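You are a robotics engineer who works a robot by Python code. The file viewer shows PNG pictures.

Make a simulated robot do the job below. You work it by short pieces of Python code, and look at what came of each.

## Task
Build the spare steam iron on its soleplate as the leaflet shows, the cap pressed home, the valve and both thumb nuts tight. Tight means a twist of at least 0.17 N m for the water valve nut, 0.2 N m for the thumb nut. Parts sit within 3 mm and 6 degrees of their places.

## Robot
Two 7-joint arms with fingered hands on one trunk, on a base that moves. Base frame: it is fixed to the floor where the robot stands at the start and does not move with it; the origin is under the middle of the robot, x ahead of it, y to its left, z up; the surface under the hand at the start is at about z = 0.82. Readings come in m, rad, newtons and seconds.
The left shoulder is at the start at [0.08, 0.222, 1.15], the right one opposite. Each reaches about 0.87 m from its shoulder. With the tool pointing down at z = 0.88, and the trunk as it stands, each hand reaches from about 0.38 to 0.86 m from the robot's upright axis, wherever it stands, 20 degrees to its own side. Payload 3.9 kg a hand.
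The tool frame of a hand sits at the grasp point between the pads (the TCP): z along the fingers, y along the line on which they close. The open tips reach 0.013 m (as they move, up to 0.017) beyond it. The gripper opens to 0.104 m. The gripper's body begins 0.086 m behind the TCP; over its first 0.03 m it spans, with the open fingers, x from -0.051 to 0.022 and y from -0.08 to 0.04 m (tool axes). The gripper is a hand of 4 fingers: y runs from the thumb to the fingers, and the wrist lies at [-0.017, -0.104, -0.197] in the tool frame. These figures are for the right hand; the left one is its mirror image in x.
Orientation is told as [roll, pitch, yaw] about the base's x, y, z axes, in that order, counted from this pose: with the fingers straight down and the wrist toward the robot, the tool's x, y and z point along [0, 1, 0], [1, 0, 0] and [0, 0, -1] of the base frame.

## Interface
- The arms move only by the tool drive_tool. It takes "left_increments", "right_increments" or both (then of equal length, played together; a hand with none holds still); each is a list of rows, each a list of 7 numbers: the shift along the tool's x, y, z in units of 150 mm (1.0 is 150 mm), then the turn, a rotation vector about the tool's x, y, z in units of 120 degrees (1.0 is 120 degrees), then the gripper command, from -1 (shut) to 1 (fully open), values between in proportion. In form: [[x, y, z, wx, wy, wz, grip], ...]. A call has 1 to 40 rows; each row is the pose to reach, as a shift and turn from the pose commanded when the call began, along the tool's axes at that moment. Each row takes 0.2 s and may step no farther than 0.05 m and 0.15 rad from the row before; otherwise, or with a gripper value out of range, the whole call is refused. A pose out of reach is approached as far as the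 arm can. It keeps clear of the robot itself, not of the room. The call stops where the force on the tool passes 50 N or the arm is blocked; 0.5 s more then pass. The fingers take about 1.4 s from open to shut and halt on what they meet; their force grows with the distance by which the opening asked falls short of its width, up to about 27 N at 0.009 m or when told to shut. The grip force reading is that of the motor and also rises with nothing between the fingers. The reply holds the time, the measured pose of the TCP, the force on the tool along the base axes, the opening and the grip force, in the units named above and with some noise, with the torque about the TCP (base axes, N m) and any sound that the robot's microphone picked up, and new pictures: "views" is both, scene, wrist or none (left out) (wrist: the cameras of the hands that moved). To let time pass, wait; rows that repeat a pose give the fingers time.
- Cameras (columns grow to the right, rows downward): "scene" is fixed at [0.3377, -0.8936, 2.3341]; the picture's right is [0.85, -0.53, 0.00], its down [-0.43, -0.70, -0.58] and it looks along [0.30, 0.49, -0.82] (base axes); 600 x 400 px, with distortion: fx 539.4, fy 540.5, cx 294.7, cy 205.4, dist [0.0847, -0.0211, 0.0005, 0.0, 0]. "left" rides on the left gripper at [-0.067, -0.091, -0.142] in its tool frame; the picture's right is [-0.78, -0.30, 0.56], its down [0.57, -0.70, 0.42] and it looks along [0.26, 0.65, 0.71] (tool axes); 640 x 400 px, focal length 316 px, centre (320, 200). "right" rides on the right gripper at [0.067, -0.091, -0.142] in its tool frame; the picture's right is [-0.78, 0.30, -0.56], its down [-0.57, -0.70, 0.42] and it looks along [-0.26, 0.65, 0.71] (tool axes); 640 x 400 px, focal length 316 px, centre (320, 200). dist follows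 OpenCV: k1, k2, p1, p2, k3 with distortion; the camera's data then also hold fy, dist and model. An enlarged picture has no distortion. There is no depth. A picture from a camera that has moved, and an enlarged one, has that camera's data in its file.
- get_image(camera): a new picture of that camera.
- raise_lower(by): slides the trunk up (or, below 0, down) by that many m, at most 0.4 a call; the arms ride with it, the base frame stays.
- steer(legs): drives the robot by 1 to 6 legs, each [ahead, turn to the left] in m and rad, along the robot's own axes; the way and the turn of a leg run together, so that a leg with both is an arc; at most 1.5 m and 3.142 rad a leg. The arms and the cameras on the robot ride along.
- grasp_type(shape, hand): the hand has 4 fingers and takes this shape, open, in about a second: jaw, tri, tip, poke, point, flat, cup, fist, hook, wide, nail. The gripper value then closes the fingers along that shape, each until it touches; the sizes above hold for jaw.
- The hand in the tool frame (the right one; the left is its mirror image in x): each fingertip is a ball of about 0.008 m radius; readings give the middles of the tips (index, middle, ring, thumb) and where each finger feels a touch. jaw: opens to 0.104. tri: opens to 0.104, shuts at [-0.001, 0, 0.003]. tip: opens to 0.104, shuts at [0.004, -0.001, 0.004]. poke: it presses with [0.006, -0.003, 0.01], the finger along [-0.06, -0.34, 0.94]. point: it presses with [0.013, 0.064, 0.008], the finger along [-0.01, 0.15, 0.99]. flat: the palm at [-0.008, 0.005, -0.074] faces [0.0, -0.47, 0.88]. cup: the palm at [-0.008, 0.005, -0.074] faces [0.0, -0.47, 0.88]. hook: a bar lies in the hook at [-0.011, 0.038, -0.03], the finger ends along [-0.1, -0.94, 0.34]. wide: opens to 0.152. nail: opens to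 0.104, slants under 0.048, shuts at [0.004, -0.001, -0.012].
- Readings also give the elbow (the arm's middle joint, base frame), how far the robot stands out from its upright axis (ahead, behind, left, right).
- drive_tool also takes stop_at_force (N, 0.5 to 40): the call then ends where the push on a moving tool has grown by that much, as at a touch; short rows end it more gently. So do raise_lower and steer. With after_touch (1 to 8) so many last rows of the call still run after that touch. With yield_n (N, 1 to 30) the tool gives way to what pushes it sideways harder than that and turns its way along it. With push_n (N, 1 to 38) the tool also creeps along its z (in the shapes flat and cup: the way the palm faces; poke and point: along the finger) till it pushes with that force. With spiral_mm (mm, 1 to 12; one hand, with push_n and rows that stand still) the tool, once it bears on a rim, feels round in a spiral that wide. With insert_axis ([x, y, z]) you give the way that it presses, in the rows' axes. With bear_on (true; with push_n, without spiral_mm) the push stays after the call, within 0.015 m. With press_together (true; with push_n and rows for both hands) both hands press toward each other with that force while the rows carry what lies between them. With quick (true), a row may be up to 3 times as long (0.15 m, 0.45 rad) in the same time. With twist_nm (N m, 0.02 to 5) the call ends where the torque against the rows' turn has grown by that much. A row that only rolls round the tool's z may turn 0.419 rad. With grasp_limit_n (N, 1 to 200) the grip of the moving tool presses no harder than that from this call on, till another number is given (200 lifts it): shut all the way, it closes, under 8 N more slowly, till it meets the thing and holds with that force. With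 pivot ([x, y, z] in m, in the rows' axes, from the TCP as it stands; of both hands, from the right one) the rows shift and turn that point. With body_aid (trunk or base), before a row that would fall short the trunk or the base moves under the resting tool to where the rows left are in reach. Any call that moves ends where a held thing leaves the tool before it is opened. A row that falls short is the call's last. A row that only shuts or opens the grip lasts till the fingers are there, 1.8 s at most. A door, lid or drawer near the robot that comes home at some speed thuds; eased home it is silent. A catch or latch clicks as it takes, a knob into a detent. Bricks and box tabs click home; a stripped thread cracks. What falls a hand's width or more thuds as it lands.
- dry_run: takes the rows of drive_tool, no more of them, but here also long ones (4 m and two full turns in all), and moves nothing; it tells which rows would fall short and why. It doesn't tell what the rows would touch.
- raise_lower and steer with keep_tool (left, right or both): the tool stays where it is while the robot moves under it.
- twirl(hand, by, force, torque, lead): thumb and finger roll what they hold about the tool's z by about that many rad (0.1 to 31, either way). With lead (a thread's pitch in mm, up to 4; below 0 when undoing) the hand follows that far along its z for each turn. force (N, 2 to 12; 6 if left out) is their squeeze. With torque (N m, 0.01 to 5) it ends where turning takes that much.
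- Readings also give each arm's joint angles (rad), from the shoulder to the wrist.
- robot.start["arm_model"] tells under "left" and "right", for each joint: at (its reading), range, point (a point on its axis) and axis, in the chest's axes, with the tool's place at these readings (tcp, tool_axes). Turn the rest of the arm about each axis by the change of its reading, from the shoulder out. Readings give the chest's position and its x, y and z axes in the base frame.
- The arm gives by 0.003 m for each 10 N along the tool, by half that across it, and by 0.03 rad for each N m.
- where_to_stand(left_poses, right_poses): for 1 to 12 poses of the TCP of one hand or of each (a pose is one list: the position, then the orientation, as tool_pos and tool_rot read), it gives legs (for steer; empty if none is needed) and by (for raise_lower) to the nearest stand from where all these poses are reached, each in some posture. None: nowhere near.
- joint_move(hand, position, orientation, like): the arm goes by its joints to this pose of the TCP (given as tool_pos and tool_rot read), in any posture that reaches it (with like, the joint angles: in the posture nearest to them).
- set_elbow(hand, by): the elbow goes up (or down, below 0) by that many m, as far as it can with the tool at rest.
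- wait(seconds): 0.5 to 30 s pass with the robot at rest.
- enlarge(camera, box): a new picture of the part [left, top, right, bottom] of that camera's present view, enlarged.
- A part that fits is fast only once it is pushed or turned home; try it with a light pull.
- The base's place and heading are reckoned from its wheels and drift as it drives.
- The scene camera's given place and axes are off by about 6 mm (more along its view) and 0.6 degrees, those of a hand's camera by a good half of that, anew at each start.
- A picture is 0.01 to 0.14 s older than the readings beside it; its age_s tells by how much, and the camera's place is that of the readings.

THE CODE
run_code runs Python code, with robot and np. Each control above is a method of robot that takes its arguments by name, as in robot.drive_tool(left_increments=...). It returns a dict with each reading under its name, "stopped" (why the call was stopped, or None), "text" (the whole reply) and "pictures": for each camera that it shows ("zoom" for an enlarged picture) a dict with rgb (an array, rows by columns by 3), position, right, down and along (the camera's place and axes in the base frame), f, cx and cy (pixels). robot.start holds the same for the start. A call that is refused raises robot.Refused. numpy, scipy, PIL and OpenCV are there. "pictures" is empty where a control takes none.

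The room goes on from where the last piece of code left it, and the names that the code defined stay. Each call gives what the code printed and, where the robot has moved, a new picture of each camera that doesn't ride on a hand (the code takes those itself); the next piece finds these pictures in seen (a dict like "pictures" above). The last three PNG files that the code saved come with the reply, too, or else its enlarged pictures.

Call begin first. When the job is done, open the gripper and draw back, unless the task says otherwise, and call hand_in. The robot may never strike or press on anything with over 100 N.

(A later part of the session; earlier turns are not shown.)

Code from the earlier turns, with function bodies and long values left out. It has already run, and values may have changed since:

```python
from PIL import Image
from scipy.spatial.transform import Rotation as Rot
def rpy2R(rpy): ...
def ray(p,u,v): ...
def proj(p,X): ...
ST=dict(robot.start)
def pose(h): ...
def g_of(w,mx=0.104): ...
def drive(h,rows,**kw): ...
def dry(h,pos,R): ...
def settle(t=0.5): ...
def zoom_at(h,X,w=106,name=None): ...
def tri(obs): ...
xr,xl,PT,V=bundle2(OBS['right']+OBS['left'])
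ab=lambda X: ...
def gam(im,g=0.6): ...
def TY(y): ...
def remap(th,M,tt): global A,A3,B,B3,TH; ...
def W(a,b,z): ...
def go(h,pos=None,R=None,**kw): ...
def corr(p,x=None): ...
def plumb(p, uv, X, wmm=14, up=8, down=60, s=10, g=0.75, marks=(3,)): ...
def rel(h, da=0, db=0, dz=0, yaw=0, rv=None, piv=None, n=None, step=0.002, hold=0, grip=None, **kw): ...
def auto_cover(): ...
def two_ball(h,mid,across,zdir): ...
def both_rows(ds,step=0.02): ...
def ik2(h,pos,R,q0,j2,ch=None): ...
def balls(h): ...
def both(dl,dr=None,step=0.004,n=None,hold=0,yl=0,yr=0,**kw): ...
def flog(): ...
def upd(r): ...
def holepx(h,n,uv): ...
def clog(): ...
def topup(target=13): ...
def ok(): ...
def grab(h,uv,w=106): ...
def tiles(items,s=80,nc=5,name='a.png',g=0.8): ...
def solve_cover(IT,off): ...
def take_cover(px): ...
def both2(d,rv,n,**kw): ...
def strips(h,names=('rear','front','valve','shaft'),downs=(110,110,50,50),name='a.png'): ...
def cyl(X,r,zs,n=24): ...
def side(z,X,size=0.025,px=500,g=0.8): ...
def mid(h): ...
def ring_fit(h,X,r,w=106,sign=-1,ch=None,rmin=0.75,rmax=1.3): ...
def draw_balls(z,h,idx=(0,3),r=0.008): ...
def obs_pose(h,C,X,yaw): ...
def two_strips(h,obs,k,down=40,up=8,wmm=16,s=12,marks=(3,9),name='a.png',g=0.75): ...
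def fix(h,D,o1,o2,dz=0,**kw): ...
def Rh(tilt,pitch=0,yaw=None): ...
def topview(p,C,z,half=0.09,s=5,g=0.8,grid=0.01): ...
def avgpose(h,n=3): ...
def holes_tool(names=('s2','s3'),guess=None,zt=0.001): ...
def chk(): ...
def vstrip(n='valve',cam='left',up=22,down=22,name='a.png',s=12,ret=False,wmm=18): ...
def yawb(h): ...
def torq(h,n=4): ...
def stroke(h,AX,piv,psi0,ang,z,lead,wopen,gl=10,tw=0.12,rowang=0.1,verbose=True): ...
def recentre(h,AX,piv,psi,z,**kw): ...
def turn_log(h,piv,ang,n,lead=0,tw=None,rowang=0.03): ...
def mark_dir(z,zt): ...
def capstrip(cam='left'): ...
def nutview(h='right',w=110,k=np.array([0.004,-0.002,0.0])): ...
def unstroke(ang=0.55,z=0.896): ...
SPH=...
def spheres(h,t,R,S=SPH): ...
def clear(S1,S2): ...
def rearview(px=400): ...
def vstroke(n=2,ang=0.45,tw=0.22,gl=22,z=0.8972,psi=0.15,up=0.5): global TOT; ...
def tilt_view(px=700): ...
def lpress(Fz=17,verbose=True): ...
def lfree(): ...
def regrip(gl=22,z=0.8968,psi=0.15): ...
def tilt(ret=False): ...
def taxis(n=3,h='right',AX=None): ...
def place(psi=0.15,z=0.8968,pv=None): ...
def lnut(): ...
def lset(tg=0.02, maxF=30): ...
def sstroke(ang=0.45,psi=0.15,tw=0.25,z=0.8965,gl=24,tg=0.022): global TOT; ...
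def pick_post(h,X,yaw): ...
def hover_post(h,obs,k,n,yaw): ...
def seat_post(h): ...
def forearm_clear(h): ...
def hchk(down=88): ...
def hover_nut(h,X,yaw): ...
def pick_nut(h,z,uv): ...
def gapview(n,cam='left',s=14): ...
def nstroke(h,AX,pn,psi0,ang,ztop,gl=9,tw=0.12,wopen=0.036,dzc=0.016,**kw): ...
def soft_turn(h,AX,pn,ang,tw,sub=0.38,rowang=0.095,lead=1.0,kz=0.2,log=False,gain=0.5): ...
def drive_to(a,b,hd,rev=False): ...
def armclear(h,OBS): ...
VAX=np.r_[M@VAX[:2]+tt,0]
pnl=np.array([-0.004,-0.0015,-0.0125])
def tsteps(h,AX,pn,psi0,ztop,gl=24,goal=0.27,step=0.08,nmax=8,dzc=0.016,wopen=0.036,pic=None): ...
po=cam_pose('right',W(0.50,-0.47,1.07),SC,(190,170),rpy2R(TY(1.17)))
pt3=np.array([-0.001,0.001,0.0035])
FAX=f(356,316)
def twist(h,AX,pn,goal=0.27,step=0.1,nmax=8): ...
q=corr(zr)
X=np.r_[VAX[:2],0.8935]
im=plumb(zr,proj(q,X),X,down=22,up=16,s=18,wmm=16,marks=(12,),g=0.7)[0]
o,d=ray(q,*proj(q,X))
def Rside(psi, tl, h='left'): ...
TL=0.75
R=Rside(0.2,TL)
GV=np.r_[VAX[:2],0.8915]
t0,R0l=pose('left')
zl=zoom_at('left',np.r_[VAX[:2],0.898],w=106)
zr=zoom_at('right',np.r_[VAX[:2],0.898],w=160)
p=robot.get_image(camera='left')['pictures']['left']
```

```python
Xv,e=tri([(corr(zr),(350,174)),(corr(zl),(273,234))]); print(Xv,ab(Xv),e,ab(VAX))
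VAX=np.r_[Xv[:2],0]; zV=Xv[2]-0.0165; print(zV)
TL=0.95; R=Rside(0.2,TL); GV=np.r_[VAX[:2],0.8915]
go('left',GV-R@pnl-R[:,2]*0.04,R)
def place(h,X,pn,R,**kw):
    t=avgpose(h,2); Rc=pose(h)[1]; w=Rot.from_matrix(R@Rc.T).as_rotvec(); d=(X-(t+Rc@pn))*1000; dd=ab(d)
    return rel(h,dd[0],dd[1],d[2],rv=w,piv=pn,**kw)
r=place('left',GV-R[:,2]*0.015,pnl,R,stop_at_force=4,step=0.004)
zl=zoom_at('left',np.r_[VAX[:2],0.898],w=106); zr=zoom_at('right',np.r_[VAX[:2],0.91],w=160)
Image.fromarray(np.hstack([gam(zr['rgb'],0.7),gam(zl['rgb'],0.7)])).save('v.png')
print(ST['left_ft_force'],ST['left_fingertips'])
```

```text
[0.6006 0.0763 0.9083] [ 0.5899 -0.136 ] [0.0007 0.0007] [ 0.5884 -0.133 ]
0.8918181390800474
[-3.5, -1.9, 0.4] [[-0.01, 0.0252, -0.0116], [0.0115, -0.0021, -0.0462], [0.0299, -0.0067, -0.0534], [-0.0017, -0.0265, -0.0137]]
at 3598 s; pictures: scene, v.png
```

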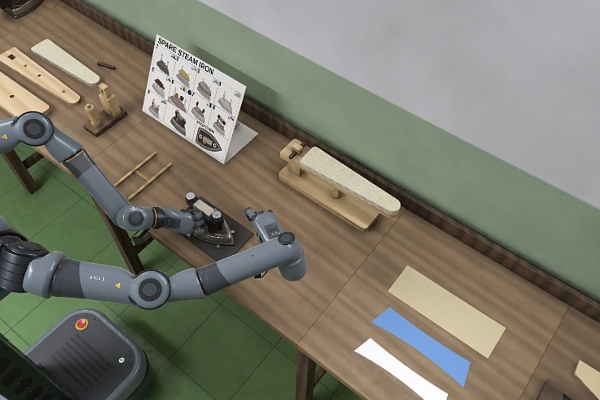

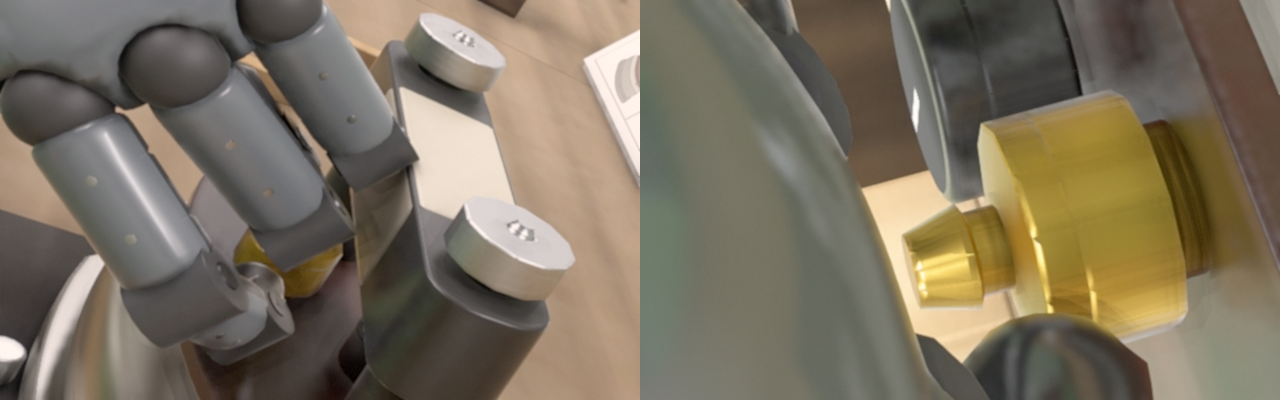

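```python
settle(); print(ST['left_mean force'],ST.get('left_touch'))
d=-R[:,2]*40; dd=ab(d); rel('left',dd[0],dd[1],d[2],step=0.008)
upd(robot.grasp_type(shape='tip',hand='left'))
for w in [0.02,0.036]:
    drive('left',[[0,0,0,0,0,0,g_of(w)]]*2,grasp_limit_n=15); print(ST['left_grip_width'],ST['left_fingertips'])
ptl=np.array([-0.004,0.0,0.0035])
def Rv(psi,tl=1.05,roll=-0.2): return Rside(psi,tl)@Rot.from_rotvec([0,0,roll]).as_matrix()
R=Rv(0.05)
for psi in [0.05,-0.35]:
    Rq=Rv(psi); t=GV-Rq@ptl; print(dry('left',t,Rq)[:100]); S=spheres('left',t,Rq)
    for s in S: print(np.round((ab(s[:3])-ab(GV))*1000),round(s[2]-s[3],3),round(s[2],3),s[3])
```

```text
[-3.56, -2.16, -0.81] None
0.0191 [[-0.0078, 0.016, 0.0039], [0.0102, -0.0041, -0.0456], [0.0299, -0.0067, -0.0534], [-0.0002, -0.0188, 0.0025]]
0.0341 [[-0.0086, 0.0238, 0.0043], [0.0102, -0.0041, -0.0456], [0.0299, -0.0067, -0.0534], [-0.0002, -0.0272, 0.0033]]
every row is in reach
left fingertips at the last pose, as now bent (base frame): [[0.61, 0.053, 0.8
[  0. -14.] 0.882 0.89 0.008
[-12. -29.] 0.89 0.9 0.01
[-35. -40.] 0.904 0.915 0.011
[-58. -40.] 0.913 0.925 0.012
[-82. -35.] 0.923 0.937 0.014
[-43. -29.] 0.928 0.941 0.013
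[-39. -20.] 0.946 0.959 0.013
[-40.  10.] 0.941 0.951 0.01
[-44.   4.] 0.923 0.933 0.01
[-2. 18.] 0.884 0.893 0.009
[-23.  27.] 0.891 0.902 0.011
[-50.  33.] 0.9 0.915 0.015
[-76.  36.] 0.908 0.93 0.022
[-97.  -1.] 0.931 0.967 0.036
[-122.   42.] 0.93 0.97 0.04
[-150.   70.] 0.939 0.981 0.042
[-179.   97.] 0.941 0.991 0.05
[-170.   68.] 0.87 0.895 0.025
[-170.   74.] 0.916 0.931 0.015
every row is in reach
left fingertips at the last pose, as now bent (base frame): [[0.601, 0.051, 0.
[ -5. -13.] 0.882 0.89 0.008
[-22. -22.] 0.89 0.9 0.01
[-48. -23.] 0.904 0.915 0.011
[-69. -14.] 0.913 0.925 0.012
[-89.  -0.] 0.923 0.937 0.014
[-51.  -9.] 0.928 0.941 0.013
[-44.  -3.] 0.946 0.959 0.013
[-33.  24.] 0.941 0.951 0.01
[-39.  21.] 0.923 0.933 0.01
[ 5. 18.] 0.884 0.893 0.009
[-10.  34.] 0.891 0.902 0.011
[-33.  49.] 0.9 0.915 0.015
[-56.  63.] 0.908 0.93 0.022
[-90.  36.] 0.931 0.967 0.036
[-97.  86.] 0.93 0.97 0.04
[-111.  123.] 0.939 0.981 0.042
[-127.  159.] 0.941 0.991 0.05
[-130.  129.] 0.87 0.895 0.025
[-128.  134.] 0.916 0.931 0.015
at 3605 s; pictures: scene
```

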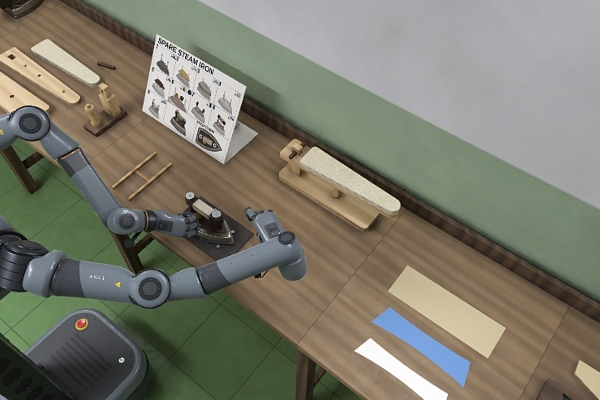

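```python
GV=np.r_[VAX[:2],0.8925]; R=Rv(0.05)
place('left',GV-R[:,2]*0.04+[0,0,0.003],ptl,R,step=0.006)
settle(); print(ST['left_mean force'])
r=place('left',GV-R[:,2]*0.012,ptl,R,stop_at_force=3,step=0.004); settle(); print(ST['left_mean force'])
if not r['stopped']:
    r=place('left',GV,ptl,R,stop_at_force=3,step=0.003); settle(); print(ST['left_mean force'],ST.get('left_touch'))
zl=zoom_at('left',np.r_[VAX[:2],0.893],w=130); zr=zoom_at('right',np.r_[VAX[:2],0.91],w=160)
Image.fromarray(np.hstack([gam(zr['rgb'],0.7),gam(zl['rgb'],0.7)])).save('v.png')
```

```text
[-0.11, -0.04, 0.03]
[0.2, -0.27, -0.19]
[0.61, 0.12, -0.09] None
at 3614 s; pictures: scene, v.png
```

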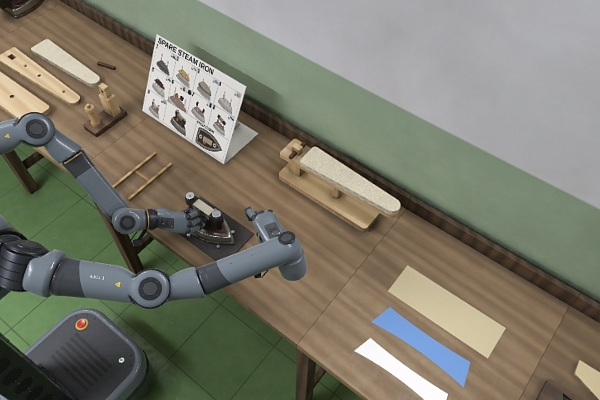

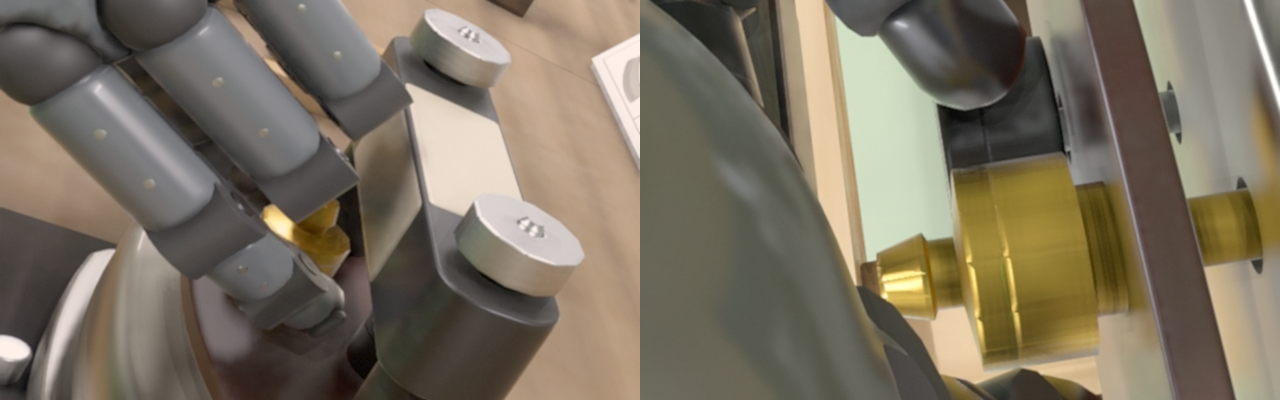

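```python
v0=gam(zl['rgb'],0.7)
drive('left',[[0,0,0,0,0,0,-1]]*2,grasp_limit_n=8); print(ST['left_grip_width'],ST.get('left_touch'),taxis(3,'left',VAX))
zl=zoom_at('left',np.r_[VAX[:2],0.893],w=130); zr=zoom_at('right',np.r_[VAX[:2],0.90],w=110)
Image.fromarray(np.hstack([gam(zr['rgb'],0.7),gam(zl['rgb'],0.7)])).save('v.png')
```

```text
0.0181 [[-0.0075, 0.0069, 0.0023], None, None, [-0.0011, -0.0158, 0.0031]] (np.float64(0.019), array([-0.3,  0.7, -0. ]))
at 3618 s; pictures: scene, v.png
```

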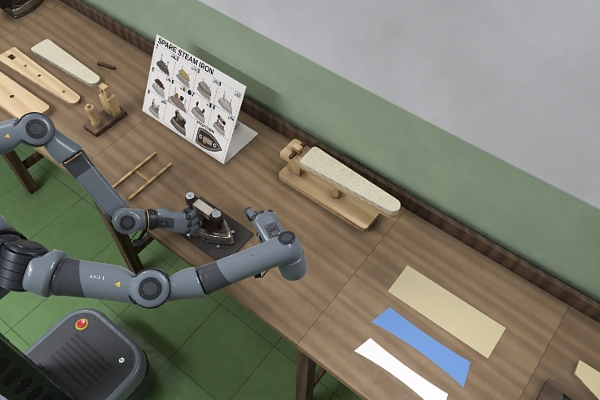

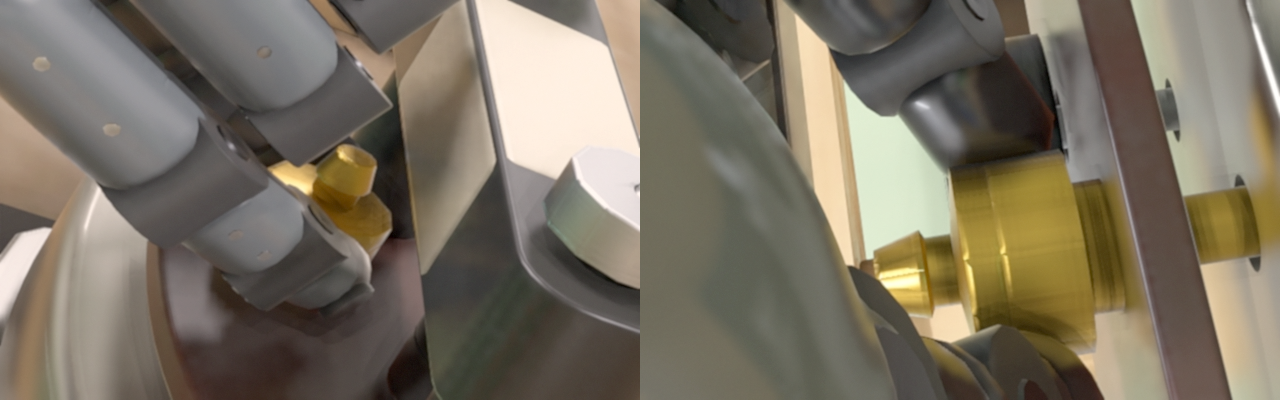

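```python
pv=np.array([-0.0043,-0.0045,0.0027]); t=avgpose('left',3); print((t+pose('left')[1]@pv-GV)*1000)
v0=gam(zl['rgb'],0.7)
drive('left',[[0,0,0,0,0,0,-1]]*2,grasp_limit_n=22)
Ts=twist('left',VAX,pv,goal=0.21,step=0.06,nmax=6)
zl=zoom_at('left',np.r_[VAX[:2],0.893],w=130); zr=zoom_at('right',np.r_[VAX[:2],0.90],w=110)
Image.fromarray(np.hstack([gam(zr['rgb'],0.7),gam(zl['rgb'],0.7)])).save('v.png')
```

```text
[-2.4573  3.1935  0.0195]
    0.06 0.04 [-3.7  0.5  0.2] 0.0137 21.8 [[-0.0067, 0.0076, 0.0055], None, None, [0.0001, -0.015, 0.0041]] None
    0.12 0.079 [-2.7  1.3 -0.3] 0.0134 21.5 [[-0.0062, 0.0084, 0.0048], None, None, [0.0, -0.014, 0.004]] None
    0.18 0.069 [-1.3  1.7 -0. ] 0.0136 22.2 [[-0.0058, 0.0086, 0.0048], None, None, [-0.0007, -0.0145, 0.0043]] None
    0.24 0.077 [0.5 0.9 0. ] 0.0137 21.9 [[-0.0067, 0.0079, 0.0034], None, None, [-0.001, -0.0143, 0.0023]] None
    0.29 0.057 [0.8 0.7 0.7] 0.0164 10.3 [[-0.0049, 0.0076, 0.0033], None, None, [0.0008, -0.0142, 0.0034]] None
    0.36 0.094 [ 0.8  0.2 -0.1] 0.0164 10.2 [[-0.0049, 0.0081, 0.0027], None, None, [-0.0012, -0.0131, 0.0025]] None
at 3638 s; pictures: scene, v.png
```

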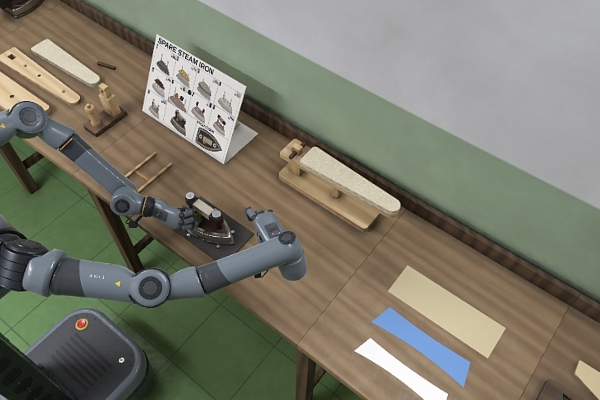

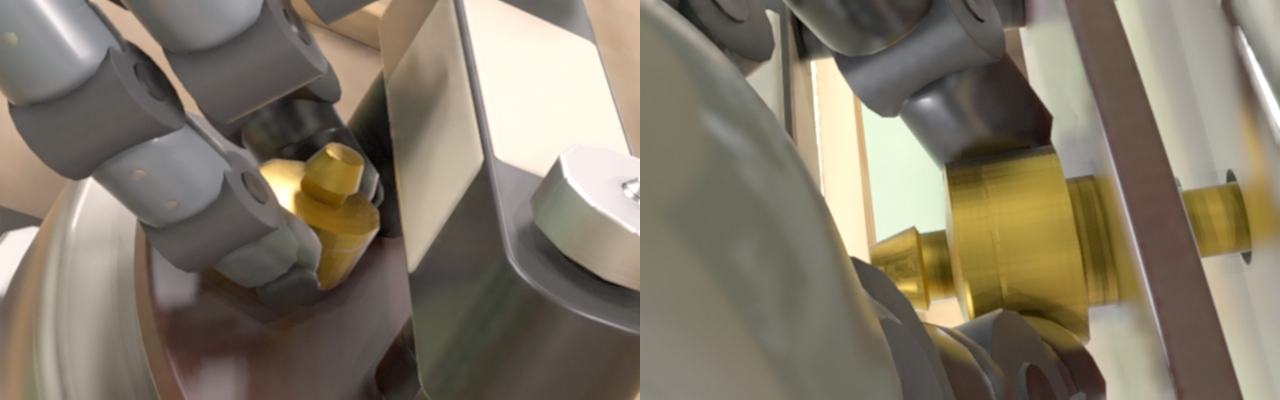

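```python
VAX=W(0.5895,-0.1328,0); GV=np.r_[VAX[:2],0.8920]; ptl=np.array([-0.004,-0.001,0.0035])
def vview():
    zr=zoom_at('right',np.r_[VAX[:2],0.895],w=70); return gam(zr['rgb'],0.7)[:,100:540]
def vstroke(goal=0.22,gl=22,step=0.07,nmax=6,psi=0.05,da=0.0):
    drive('left',[[0,0,0,0,0,0,g_of(0.034)]]*2)
    Rq=Rv(psi); r=place('left',GV+da*A3,ptl,Rq,n=5); r=place('left',GV+da*A3,ptl,Rq)
    drive('left',[[0,0,0,0,0,0,-1]]*2,grasp_limit_n=gl); tc=ST.get('left_touch'); print('grip',ST['left_grip_width'],ST['left_finger_force'],tc,taxis(2,'left',VAX))
    if not tc or tc[0] is None or tc[3] is None: return []
    pv=(np.array(tc[0])+tc[3])/2; pv=(pv+ptl)/2
    return twist('left',VAX,pv,goal=goal,step=step,nmax=nmax)
Ts=vstroke()
drive('left',[[0,0,0,0,0,0,g_of(0.034)]]*2); a=vview()
Ts=vstroke()
drive('left',[[0,0,0,0,0,0,g_of(0.034)]]*2); b=vview()
Image.fromarray(np.hstack([a,b])).save('v.png')
```

```text
grip 0.0159 22.0 [[-0.0084, 0.0088, 0.0034], None, None, [-0.0002, -0.0118, 0.0025]] (np.float64(0.114), array([-0.4,  2. ,  0.2]))
    0.07 0.089 [-0.5  1.   0.2] 0.0159 21.7 [[-0.0071, 0.0092, 0.005], None, None, [0.0001, -0.0126, 0.003]] None
    0.14 0.02 [-2.7  0.6 -0. ] 0.016 21.8 [[-0.0062, 0.0103, 0.0048], None, None, [-0.0005, -0.0116, 0.0026]] None
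    0.21 0.033 [-2.3  0.7  0.1] 0.0161 22.4 [[-0.0067, 0.0099, 0.0041], None, None, [-0.0016, -0.0121, 0.0032]] None
    0.28 0.026 [-1.4  2.4  0. ] 0.0157 22.0 [[-0.0055, 0.0104, 0.004], None, None, [-0.0003, -0.0119, 0.0022]] None
    0.35 0.123 [-1.   1.1 -4.1] 0.0153 21.7 [[-0.0059, 0.0099, 0.0048], None, None, [-0.0008, -0.0124, 0.0021]] None
    0.42 0.146 [0.4 1.5 0. ] 0.0154 22.1 [[-0.0061, 0.0085, 0.0036], None, None, [0.0003, -0.0124, 0.0017]] None
grip 0.0194 21.5 [[-0.006, 0.0052, 0.0052], None, None, [0.0037, -0.0057, 0.0044]] (np.float64(0.071), array([-12.8,  -6. ,  -1.6]))
    0.07 0.008 [-9.8 -4.5  3.6] 0.0106 22.0 [[-0.0018, -0.0062, -0.0041], None, None, None] None
at 3681 s; pictures: scene, v.png
```

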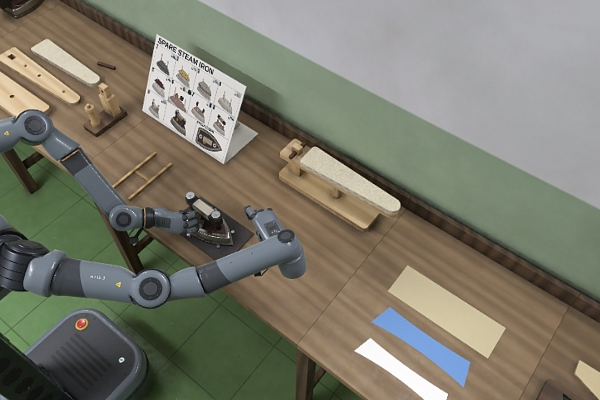

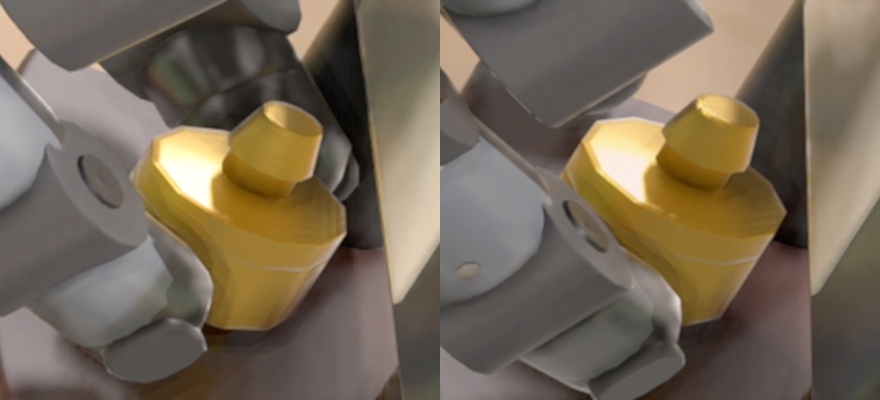

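```python
r=place('left',GV,ptl,Rv(0.05),n=4)
TT=[];FF=[];PP=[]
for i in range(12):
    r=settle(); TT.append(ST['left_torque']); FF.append(ST['left_mean force']); PP.append(pose('left')[0]+pose('left')[1]@ptl)
TT=np.array(TT); print(TT.mean(0),TT.std(0),np.mean(FF,0),np.std(FF,0)); print((ab(np.mean(PP,0))-ab(GV))*1000,np.mean(PP,0)[2],np.std(PP,0))
print(r['text'])
zl=zoom_at('left',np.r_[VAX[:2],0.893],w=130); zr=zoom_at('right',np.r_[VAX[:2],0.90],w=110)
Image.fromarray(np.hstack([gam(zr['rgb'],0.7),gam(zl['rgb'],0.7)])).save('v.png')
```

```text
[-0.0375  0.07   -0.0833] [0.0825 0.1292 0.1197] [-3.7842 -2.3142 -0.0642] [0.2839 0.184  0.2942]
[6.601  2.0009] 0.8915012716253442 [0.0005 0.0002 0.0004]
time: 3690.6
left_tool_pos: [0.6029, 0.083, 0.8975]
left_tool_rot: [1.049, -0.169, -1.064]
left_ft_force: [-2.4, -1.6, -0.7]
left_mean force: [-3.22, -2.24, -0.34]
left_torque: [0.08, -0.12, 0.08]
left_grip_width: 0.0355
left_finger_force: 0.0
left_shape: tip
left_fingertips: [[-0.0092, 0.0228, 0.0042], [0.0111, -0.0029, -0.0469], [0.03, -0.0065, -0.0541], [-0.0011, -0.025, 0.0028]]
left_touch: [[-0.0053, 0.0244, 0.012], -, -, [0.0051, -0.0256, 0.0122]]
left_joint angles: [1.52, 0.087, -2.03, 1.368, -0.143, -0.942, 1.183]
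left_elbow: [0.2914, 0.3822, 1.1753]
right_tool_pos: [0.7085, -0.1173, 1.0121]
right_tool_rot: [0.047, -0.659, 1.449]
right_ft_force: [0.6, -0.1, -0.4]
right_mean force: [-0.01, 0.14, 0.22]
right_torque: [-0.01, 0.01, -0.01]
right_grip_width: 0.0354
right_finger_force: 0.0
right_shape: nail
right_fingertips: [[0.0088, 0.0247, -0.013], [-0.0113, -0.0026, -0.0444], [-0.0311, -0.007, -0.0541], [0.0006, -0.0256, -0.0127]]
right_joint angles: [0.724, 1.14, -0.262, 0.682, 2.367, -1.644, -1.484]
right_elbow: [0.3737, -0.2305, 1.1539]
trunk travel left (down, up): [-0.664, 0.276]
robot x, y, heading: [-0.004, 0.1245, 0.348]
stands out: [0.634, 0.244, 0.294, 0.714]
chest position: [-0.0051, 0.1223, 1.2105]
chest axes: [[0.9402, 0.3405, 0.0004], [-0.3405, 0.9402, 0.0004], [-0.0003, -0.0005, 1.0]]
at 3691 s; pictures: scene, v.png
```

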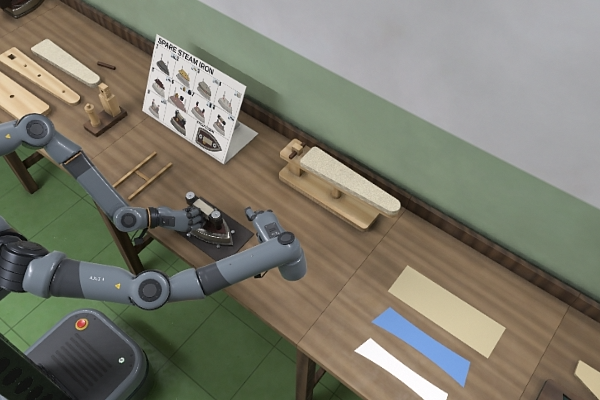

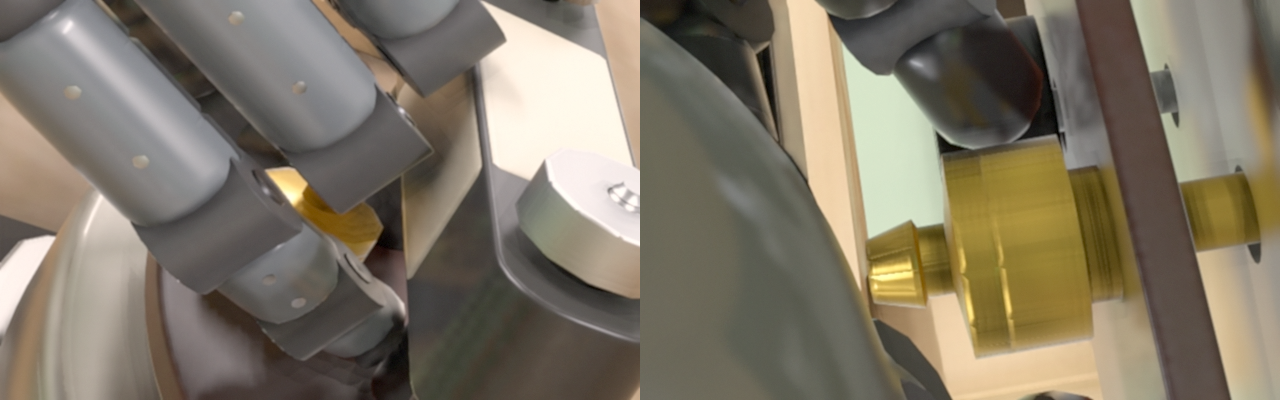

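```python
def where(n=3):
    P=[]
    for i in range(n): settle(); P.append(pose('left')[0]+pose('left')[1]@ptl)
    P=np.mean(P,0); return np.round(np.r_[(ab(P)-ab(GV)),P[2]-GV[2]]*1000,1),round(yawb('left'),3),ST['left_mean force']
Rq=Rv(0.05); d=-Rq[:,2]*22; dd=ab(d); rel('left',dd[0],dd[1],d[2],step=0.005); print(d,where())
X=GV-Rq[:,2]*0.02
for psi in [0.05,-0.3,0.05]:
    r=place('left',X,ptl,Rv(psi),n=5); print(psi,np.round(np.r_[ab(X)-ab(GV),X[2]-GV[2]]*1000,1),where(),where())
```

```text
[-17.5545  -7.4841  10.9466] (array([-11.5,   0.9,  10.9]), np.float64(-1.415), [0.24, -0.13, -0.09])
0.05 [-17.3  -0.9  10. ] (array([-17.5,   0. ,   8.8]), np.float64(-1.423), [-0.15, -0.13, -0.48]) (array([-17.5,   0. ,   8.8]), np.float64(-1.423), [0.2, 0.23, -0.04])
-0.3 [-17.3  -0.9  10. ] (array([-16.4,  -0. ,  10.9]), np.float64(-1.766), [-0.11, 0.11, -0.08]) (array([-16.8,  -0.2,  10. ]), np.float64(-1.766), [-0.04, 0.19, -0.02])
0.05 [-17.3  -0.9  10. ] (array([-17.2,  -1.3,  10.6]), np.float64(-1.422), [0.06, 0.0, 0.45]) (array([-17.2,  -1.3,  10.6]), np.float64(-1.422), [-0.29, 0.2, 0.15])
at 3710 s; pictures: scene
```

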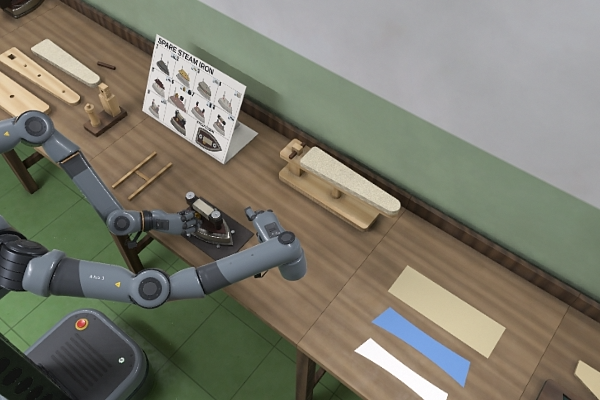

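```python
TT=[];FF=[];F1=[]
for i in range(30):
    r=settle(); TT.append(ST['left_torque']); FF.append(ST['left_mean force']); F1.append(ST['left_ft_force'])
TT=np.array(TT); F1=np.array(F1); print(TT.mean(0),TT.std(0),np.mean(FF,0),np.std(FF,0),F1.std(0))
A_=np.c_[F1,np.ones(len(F1))]; c,res,_,_=np.linalg.lstsq(A_,TT,rcond=None); print(c,(TT-A_@c).std(0))
Rq=pose('left')[1]; print(Rq@np.array([0.017,-0.104,-0.197]))
zl=zoom_at('left',np.r_[VAX[:2],0.893],w=130); zr=zoom_at('right',np.r_[VAX[:2],0.92],w=190)
Image.fromarray(np.hstack([gam(zr['rgb'],0.7),gam(zl['rgb'],0.7)])).save('v.png')
```

```text
[ 0.004   0.0017 -0.0043] [0.0189 0.0216 0.0196] [-0.0333 -0.0573 -0.0487] [0.2188 0.2063 0.176 ] [0.4132 0.441  0.5495]
[[-0.0078  0.0015 -0.0012]
 [-0.0041 -0.0025 -0.0061]
 [-0.0006  0.0047 -0.0142]
 [ 0.0051  0.002  -0.0049]] [0.0185 0.0214 0.018 ]
[-0.2003  0.0296  0.0944]
at 3725 s; pictures: scene, v.png
```

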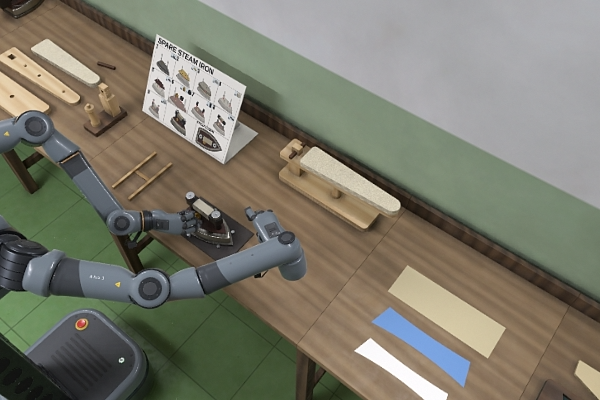

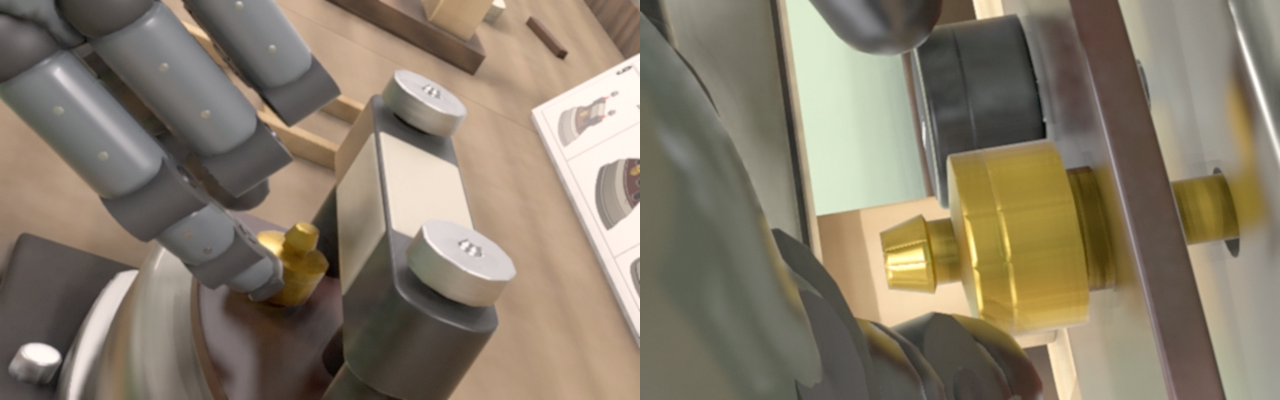

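```python
def tx(n,h,AX):
    T=[];F=[]
    for i in range(n):
        settle(); t=pose(h)[0]; f_=np.array(ST[h+'_mean force']); r_=AX-t; T.append(ST[h+'_torque'][2]-(r_[0]*f_[1]-r_[1]*f_[0])); F.append(f_)
    return round(np.mean(T),3),round(np.std(T),3),np.round(np.mean(F,0),1)
def vstrip():
    X=np.r_[VAX[:2],0.8935]; z=zoom_at('left',X,w=80); q=corr(z); return plumb(z,proj(q,X),X,down=18,up=8,s=14,wmm=15,marks=(),g=0.8)[0]
def vback():
    drive('left',[[0,0,0,0,0,0,g_of(0.029)]]*2); Rc=pose('left')[1]; d=-Rc[:,2]*20; dd=ab(d); rel('left',dd[0],dd[1],d[2],step=0.005)
    drive('left',[[0,0,0,0,0,0,g_of(0.034)]]*2); Rq=Rv(0.05); place('left',GV-Rq[:,2]*0.02,ptl,Rq,n=5)
def vin(da=0.0):
    Rq=Rv(0.05); place('left',GV-Rq[:,2]*0.008,ptl,Rq,stop_at_force=3,step=0.004); r=place('left',GV+da*A3,ptl,Rq,stop_at_force=3,step=0.003)
    print('at',where(2),ST.get('left_touch'))
    if r['stopped']: return None
    drive('left',[[0,0,0,0,0,0,-1]]*2,grasp_limit_n=8); tc=ST.get('left_touch'); o=tx(2,'left',VAX); print('grip',ST['left_grip_width'],tc,o)
    if not tc or tc[0] is None or tc[3] is None or tc[0][1]-tc[3][1]<0.018 or np.linalg.norm(o[2])>4: return None
    return ((np.array(tc[0])+tc[3])/2+ptl)/2
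def vturn(pv,goal=0.22,gl=22,step=0.08,nmax=5):
    h='left'; drive(h,[[0,0,0,0,0,0,-1]]*2,grasp_limit_n=gl); y0=yawb(h); Ts=[]; T,s,F=tx(2,h,VAX); print('    0',T,s,F,ST[h+'_grip_width'])
    for i in range(nmax):
        if np.linalg.norm(F)>8: break
        ey=pose(h)[1][:,1]*[1,1,0]; f_=ab(ey*np.clip(F@ey/5,-0.8,0.8))
        r=rel(h,f_[0],f_[1],np.clip(F[2]*0.15,-0.5,0.5),yaw=-step,piv=pv,n=2)
        T,s,F=tx(6,h,VAX); Ts.append(T); print('   ',round(y0-yawb(h),2),T,s,F,ST[h+'_grip_width'],ST[h+'_finger_force'],ST.get(h+'_touch'),ST.get('heard'))
        if r['stopped'] or T>goal or ST[h+'_grip_width']<0.011: break
    return Ts
VS_=[vstrip()]
pv=vin(0.0005)
if pv is not None: Ts=vturn(pv)
vback(); VS_.append(vstrip()); Image.fromarray(np.hstack(VS_[-3:])).save('v.png')
```

```text
at (array([ 0.5, -0.8, -1.5]), np.float64(-1.422), [0.0, -0.18, -0.01]) None
grip 0.0135 [[-0.0071, 0.0074, 0.0034], None, None, [-0.0009, -0.0132, 0.0017]] (np.float64(0.047), np.float64(0.032), array([-9.6, -2.9,  0.2]))
at 3740 s; pictures: scene, v.png
```

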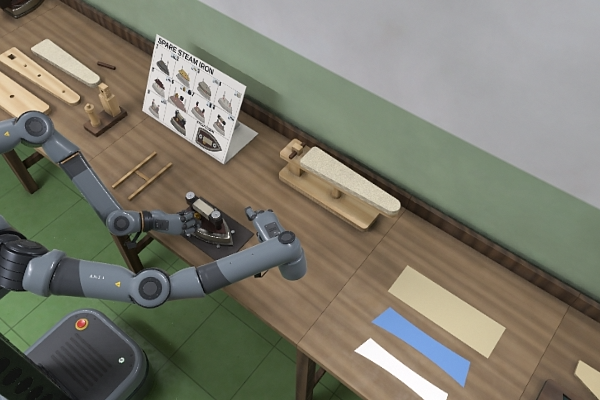

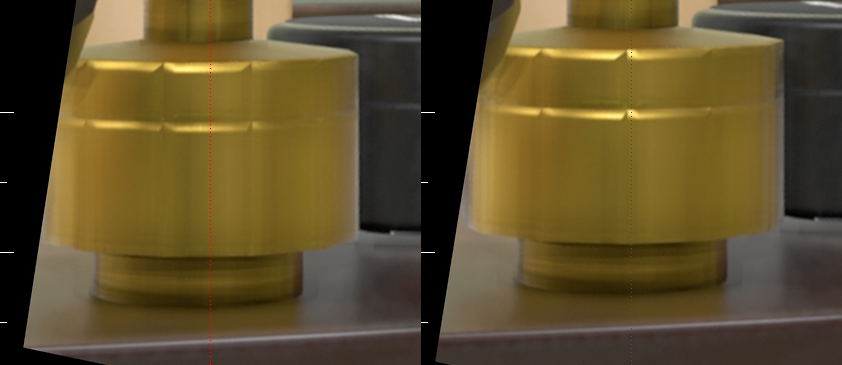

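```python
def Rv(psi,tl=1.18,roll=-0.2): return Rside(psi-0.05,tl)@Rot.from_rotvec([0,0,roll]).as_matrix()
GV=np.r_[VAX[:2],0.8925]
for psi in [0.05,-0.35]:
    Rq=Rv(psi); t=GV-Rq@ptl; print(dry('left',t,Rq)[:100]); S=spheres('left',t,Rq); print(np.round(S[:,2]-S[:,3],3))
Rq=Rv(0.05); place('left',GV-Rq[:,2]*0.02,ptl,Rq,n=5); VS_=[vstrip()]
pv=vin(0.0)
zr=zoom_at('right',np.r_[VAX[:2],0.92],w=160); Image.fromarray(gam(zr['rgb'],0.7)).save('r.png')
if pv is not None: Ts=vturn(pv)
vback(); VS_.append(vstrip()); Image.fromarray(np.hstack(VS_[-3:])).save('v.png')
```

```text
every row is in reach
left fingertips at the last pose, as now bent (base frame): [[0.608, 0.056, 0.
[0.883 0.889 0.9   0.906 0.913 0.923 0.941 0.937 0.918 0.885 0.889 0.895 0.899 0.919 0.915 0.92  0.919 0.849 0.895]
every row is in reach
left fingertips at the last pose, as now bent (base frame): [[0.598, 0.055, 0.
[0.883 0.889 0.9   0.906 0.913 0.923 0.941 0.937 0.918 0.885 0.889 0.895 0.899 0.919 0.915 0.92  0.919 0.849 0.895]
at (array([-0.5, -0.5,  0.5]), np.float64(-1.496), [-0.04, -0.25, -0.15]) None
grip 0.0187 [[-0.0064, 0.0069, 0.0046], None, None, [-0.0003, -0.0147, 0.0024]] (np.float64(0.017), np.float64(0.005), array([-1.3, -2.2,  0.3]))
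    0 0.083 0.02 [-2.  -2.9 -0.4] 0.0147
    0.08 0.017 0.012 [-2.7 -3.4  0.1] 0.0151 22.1 [[-0.0054, 0.0072, 0.0051], None, None, [-0.0003, -0.0141, 0.0039]] None
    0.16 0.068 0.018 [-4.9 -1.1  0. ] 0.0151 22.1 [[-0.0062, 0.0086, 0.0053], None, None, [-0.001, -0.014, 0.0025]] None
    0.24 0.035 0.027 [-4.1 -0.1 -0.1] 0.0144 21.2 [[-0.0058, 0.0082, 0.0049], None, None, [0.0001, -0.0135, 0.0022]] None
    0.31 0.116 0.015 [-3.3 -1.3 -0.2] 0.0145 22.0 [[-0.0063, 0.0082, 0.0048], None, None, [0.0003, -0.0136, 0.0029]] None
    0.4 0.15 0.023 [-3.4 -0.9 -0.2] 0.0145 21.9 [[-0.0063, 0.0081, 0.0046], None, None, [-0.0001, -0.0132, 0.0023]] None
at 3778 s; pictures: scene, r.png, v.png
```

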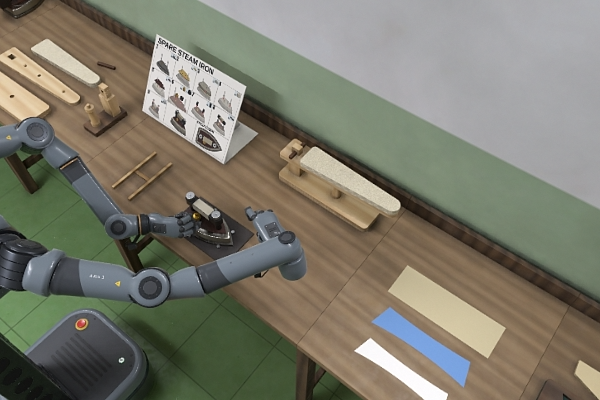

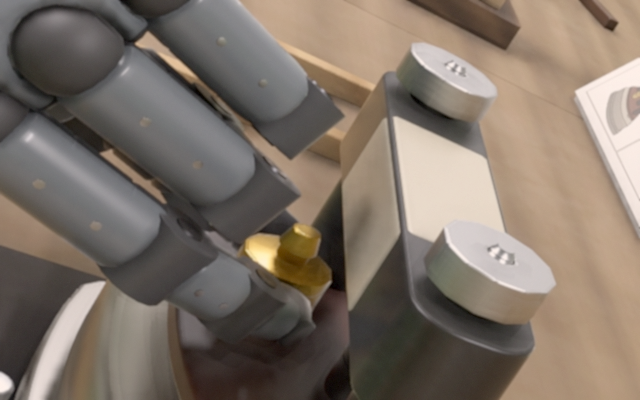

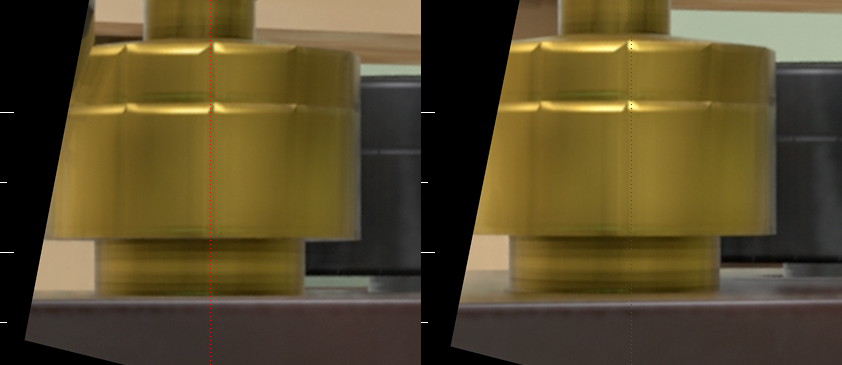

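```python
def vstrip2():
    X=np.r_[VAX[:2],0.8935]; z=zoom_at('left',X,w=100); q=corr(z); return plumb(z,proj(q,X),X,down=12,up=6,s=12,wmm=14,marks=(),g=0.8)[0]
FR=[]
def vturn(pv,goal=0.22,gl=22,step=0.08,nmax=5):
    h='left'; FR.clear(); FR.append(vstrip2()); drive(h,[[0,0,0,0,0,0,-1]]*2,grasp_limit_n=gl); y0=yawb(h); Ts=[]; T,s,F=tx(2,h,VAX); print('    0',T,s,F,ST[h+'_grip_width']); FR.append(vstrip2())
    for i in range(nmax):
        if np.linalg.norm(F)>8: break
        ey=pose(h)[1][:,1]*[1,1,0]; f_=ab(ey*np.clip(F@ey/5,-0.8,0.8))
        r=rel(h,f_[0],f_[1],np.clip(F[2]*0.15,-0.5,0.5),yaw=-step,piv=pv,n=2)
        T,s,F=tx(6,h,VAX); Ts.append(T); print('   ',round(y0-yawb(h),2),T,s,F,ST[h+'_grip_width'],ST[h+'_finger_force'],ST.get(h+'_touch'),ST.get('heard')); FR.append(vstrip2())
        if r['stopped'] or T>goal or ST[h+'_grip_width']<0.011: break
    return Ts
def film():
    L=FR+[FR[0]*0]*(-len(FR)%4); Image.fromarray(np.vstack([np.hstack(L[i:i+4]) for i in range(0,len(L),4)])).save('f.png')
pv=vin(0.0)
if pv is not None: Ts=vturn(pv); film()
vback(); VS_.append(vstrip()); Image.fromarray(np.hstack(VS_[-3:])).save('v.png')
```

```text
at (array([-0.8, -0.4,  0.1]), np.float64(-1.488), [0.23, 0.06, 0.08]) None
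grip 0.0157 [[-0.0074, 0.0078, 0.0041], None, None, [-0.0004, -0.0141, 0.0045]] (np.float64(0.034), np.float64(0.005), array([-0.5,  1.1,  0.2]))
    0 0.052 0.005 [-1.5  1.3  0.4] 0.0136
    0.08 0.024 0.026 [-2.4 -0.4  0. ] 0.0134 21.8 [[-0.0052, 0.0095, 0.0048], None, None, [0.0001, -0.0136, 0.0041]] None
    0.16 0.037 0.013 [-2.7  0.   0.1] 0.0134 21.6 [[-0.0064, 0.0091, 0.0055], None, None, [-0.0014, -0.0128, 0.0027]] None
    0.24 0.093 0.024 [-2.5  0.7 -0. ] 0.0129 21.9 [[-0.0059, 0.0084, 0.0055], None, None, [0.0005, -0.0135, 0.002]] None
    0.32 0.097 0.01 [-1.6 -0.2  0. ] 0.013 22.2 [[-0.0059, 0.0087, 0.0038], None, None, [0.0005, -0.0141, 0.0018]] None
    0.4 0.151 0.026 [-1.5  0.3  0. ] 0.013 22.3 [[-0.0058, 0.0091, 0.0039], None, None, [-0.0008, -0.013, 0.0032]] None
at 3813 s; pictures: scene, f.png, v.png
```

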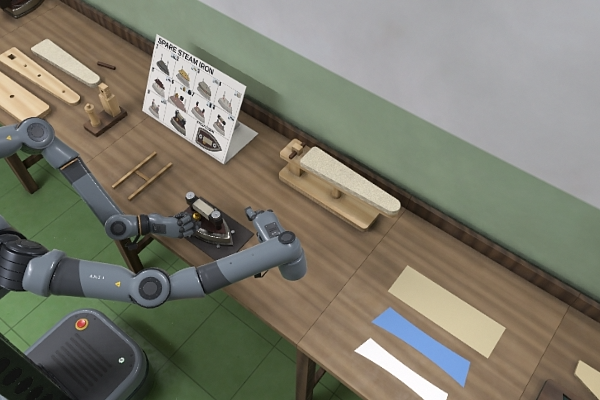

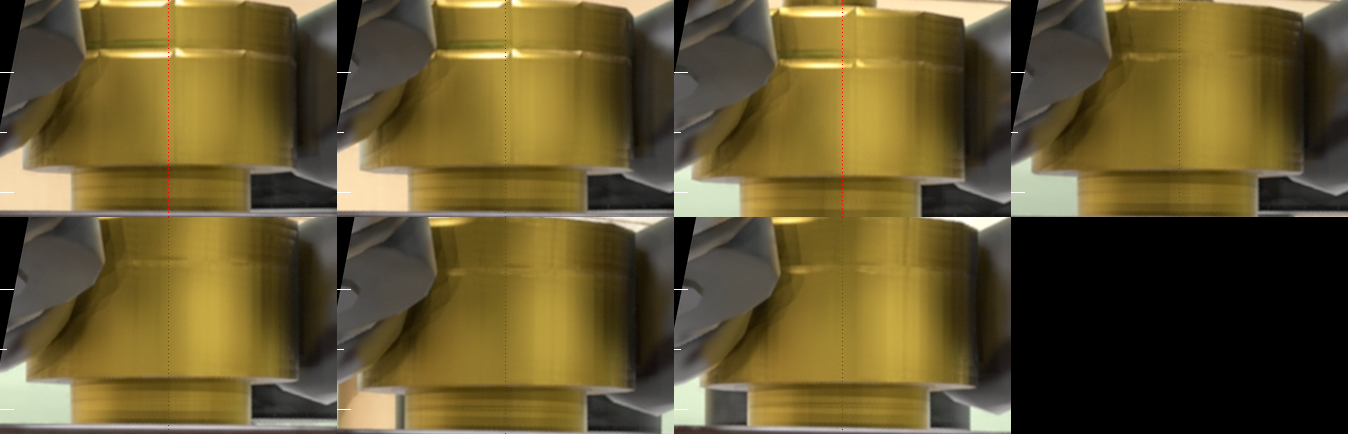

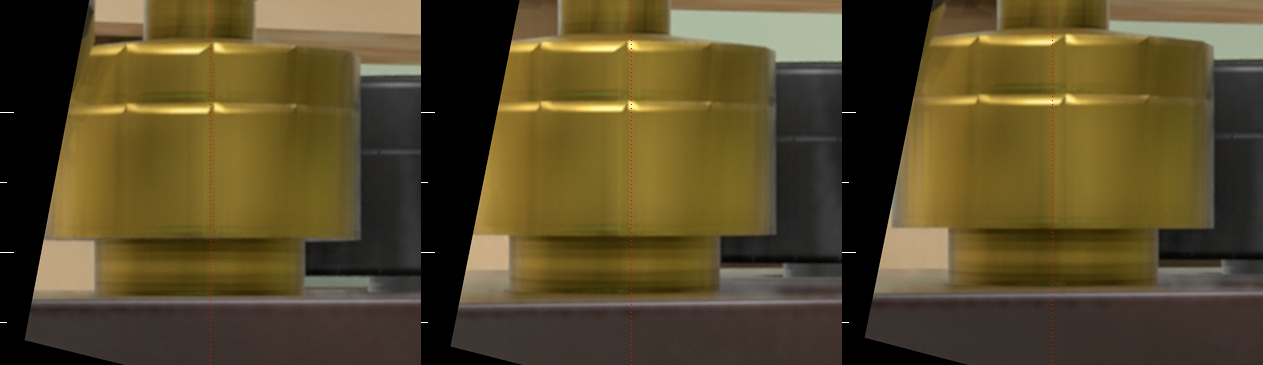

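```python
pv=vin(0.0005)
if pv is not None:
    FR.clear(); FR.append(vstrip2())
    drive('left',[[0,0,0,0,0,0,-1]]*2,grasp_limit_n=200); print(ST['left_grip_width'],ST['left_finger_force'],ST.get('left_touch'),tx(2,'left',VAX)); FR.append(vstrip2()); y0=yawb('left')
    for i in range(2):
        r=rel('left',yaw=-0.2,piv=pv,n=2,twist_nm=0.24); print(round(y0-yawb('left'),2),ST['left_torque'],ST['left_ft_force'],ST['left_grip_width'],ST['left_finger_force'],ST.get('left_touch'),ST['left_fingertips'])
        print('   ',[tx(1,'left',VAX)[0] for k in range(4)]); FR.append(vstrip2())
        if r['stopped']: break
    film()
vback(); VS_.append(vstrip()); Image.fromarray(np.hstack(VS_[-3:])).save('v.png')
```

```text
at (array([0.3, 1.6, 0.3]), np.float64(-1.496), [0.13, 0.1, -0.25]) None
grip 0.0182 [[-0.0085, 0.0096, 0.0014], None, None, [-0.0007, -0.0132, 0.0018]] (np.float64(0.039), np.float64(0.01), array([-0. ,  0.5, -0.1]))
0.0158 27.2 [[-0.0069, 0.0087, 0.0021], None, None, [0.0002, -0.0112, 0.0015]] (np.float64(0.039), np.float64(0.01), array([ 2.5,  1.1, -0. ]))
0.2 [-0.07, -0.03, 0.12] [3.6, 2.3, -0.3] 0.0158 27.5 [[-0.0083, 0.0102, 0.001], None, None, [-0.0015, -0.0115, 0.0013]] [[-0.0074, 0.013, 0.0037], [0.0115, -0.0026, -0.0567], [0.0305, -0.0051, -0.0641], [-0.0011, -0.0152, 0.0021]]
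    [np.float64(0.105), np.float64(0.116), np.float64(0.166), np.float64(0.107)]
0.4 [-0.15, -0.09, 0.24] [8.5, 1.3, -0.3] 0.015 27.1 [[-0.0085, 0.01, 0.0012], None, None, [-0.0021, -0.0108, 0.0002]] [[-0.0078, 0.0129, 0.0035], [0.0115, -0.0026, -0.0567], [0.0305, -0.0051, -0.0641], [-0.0009, -0.0149, 0.003]]
    [np.float64(0.233), np.float64(0.24), np.float64(0.22), np.float64(0.182)]
at 3835 s; pictures: scene, f.png, v.png
```

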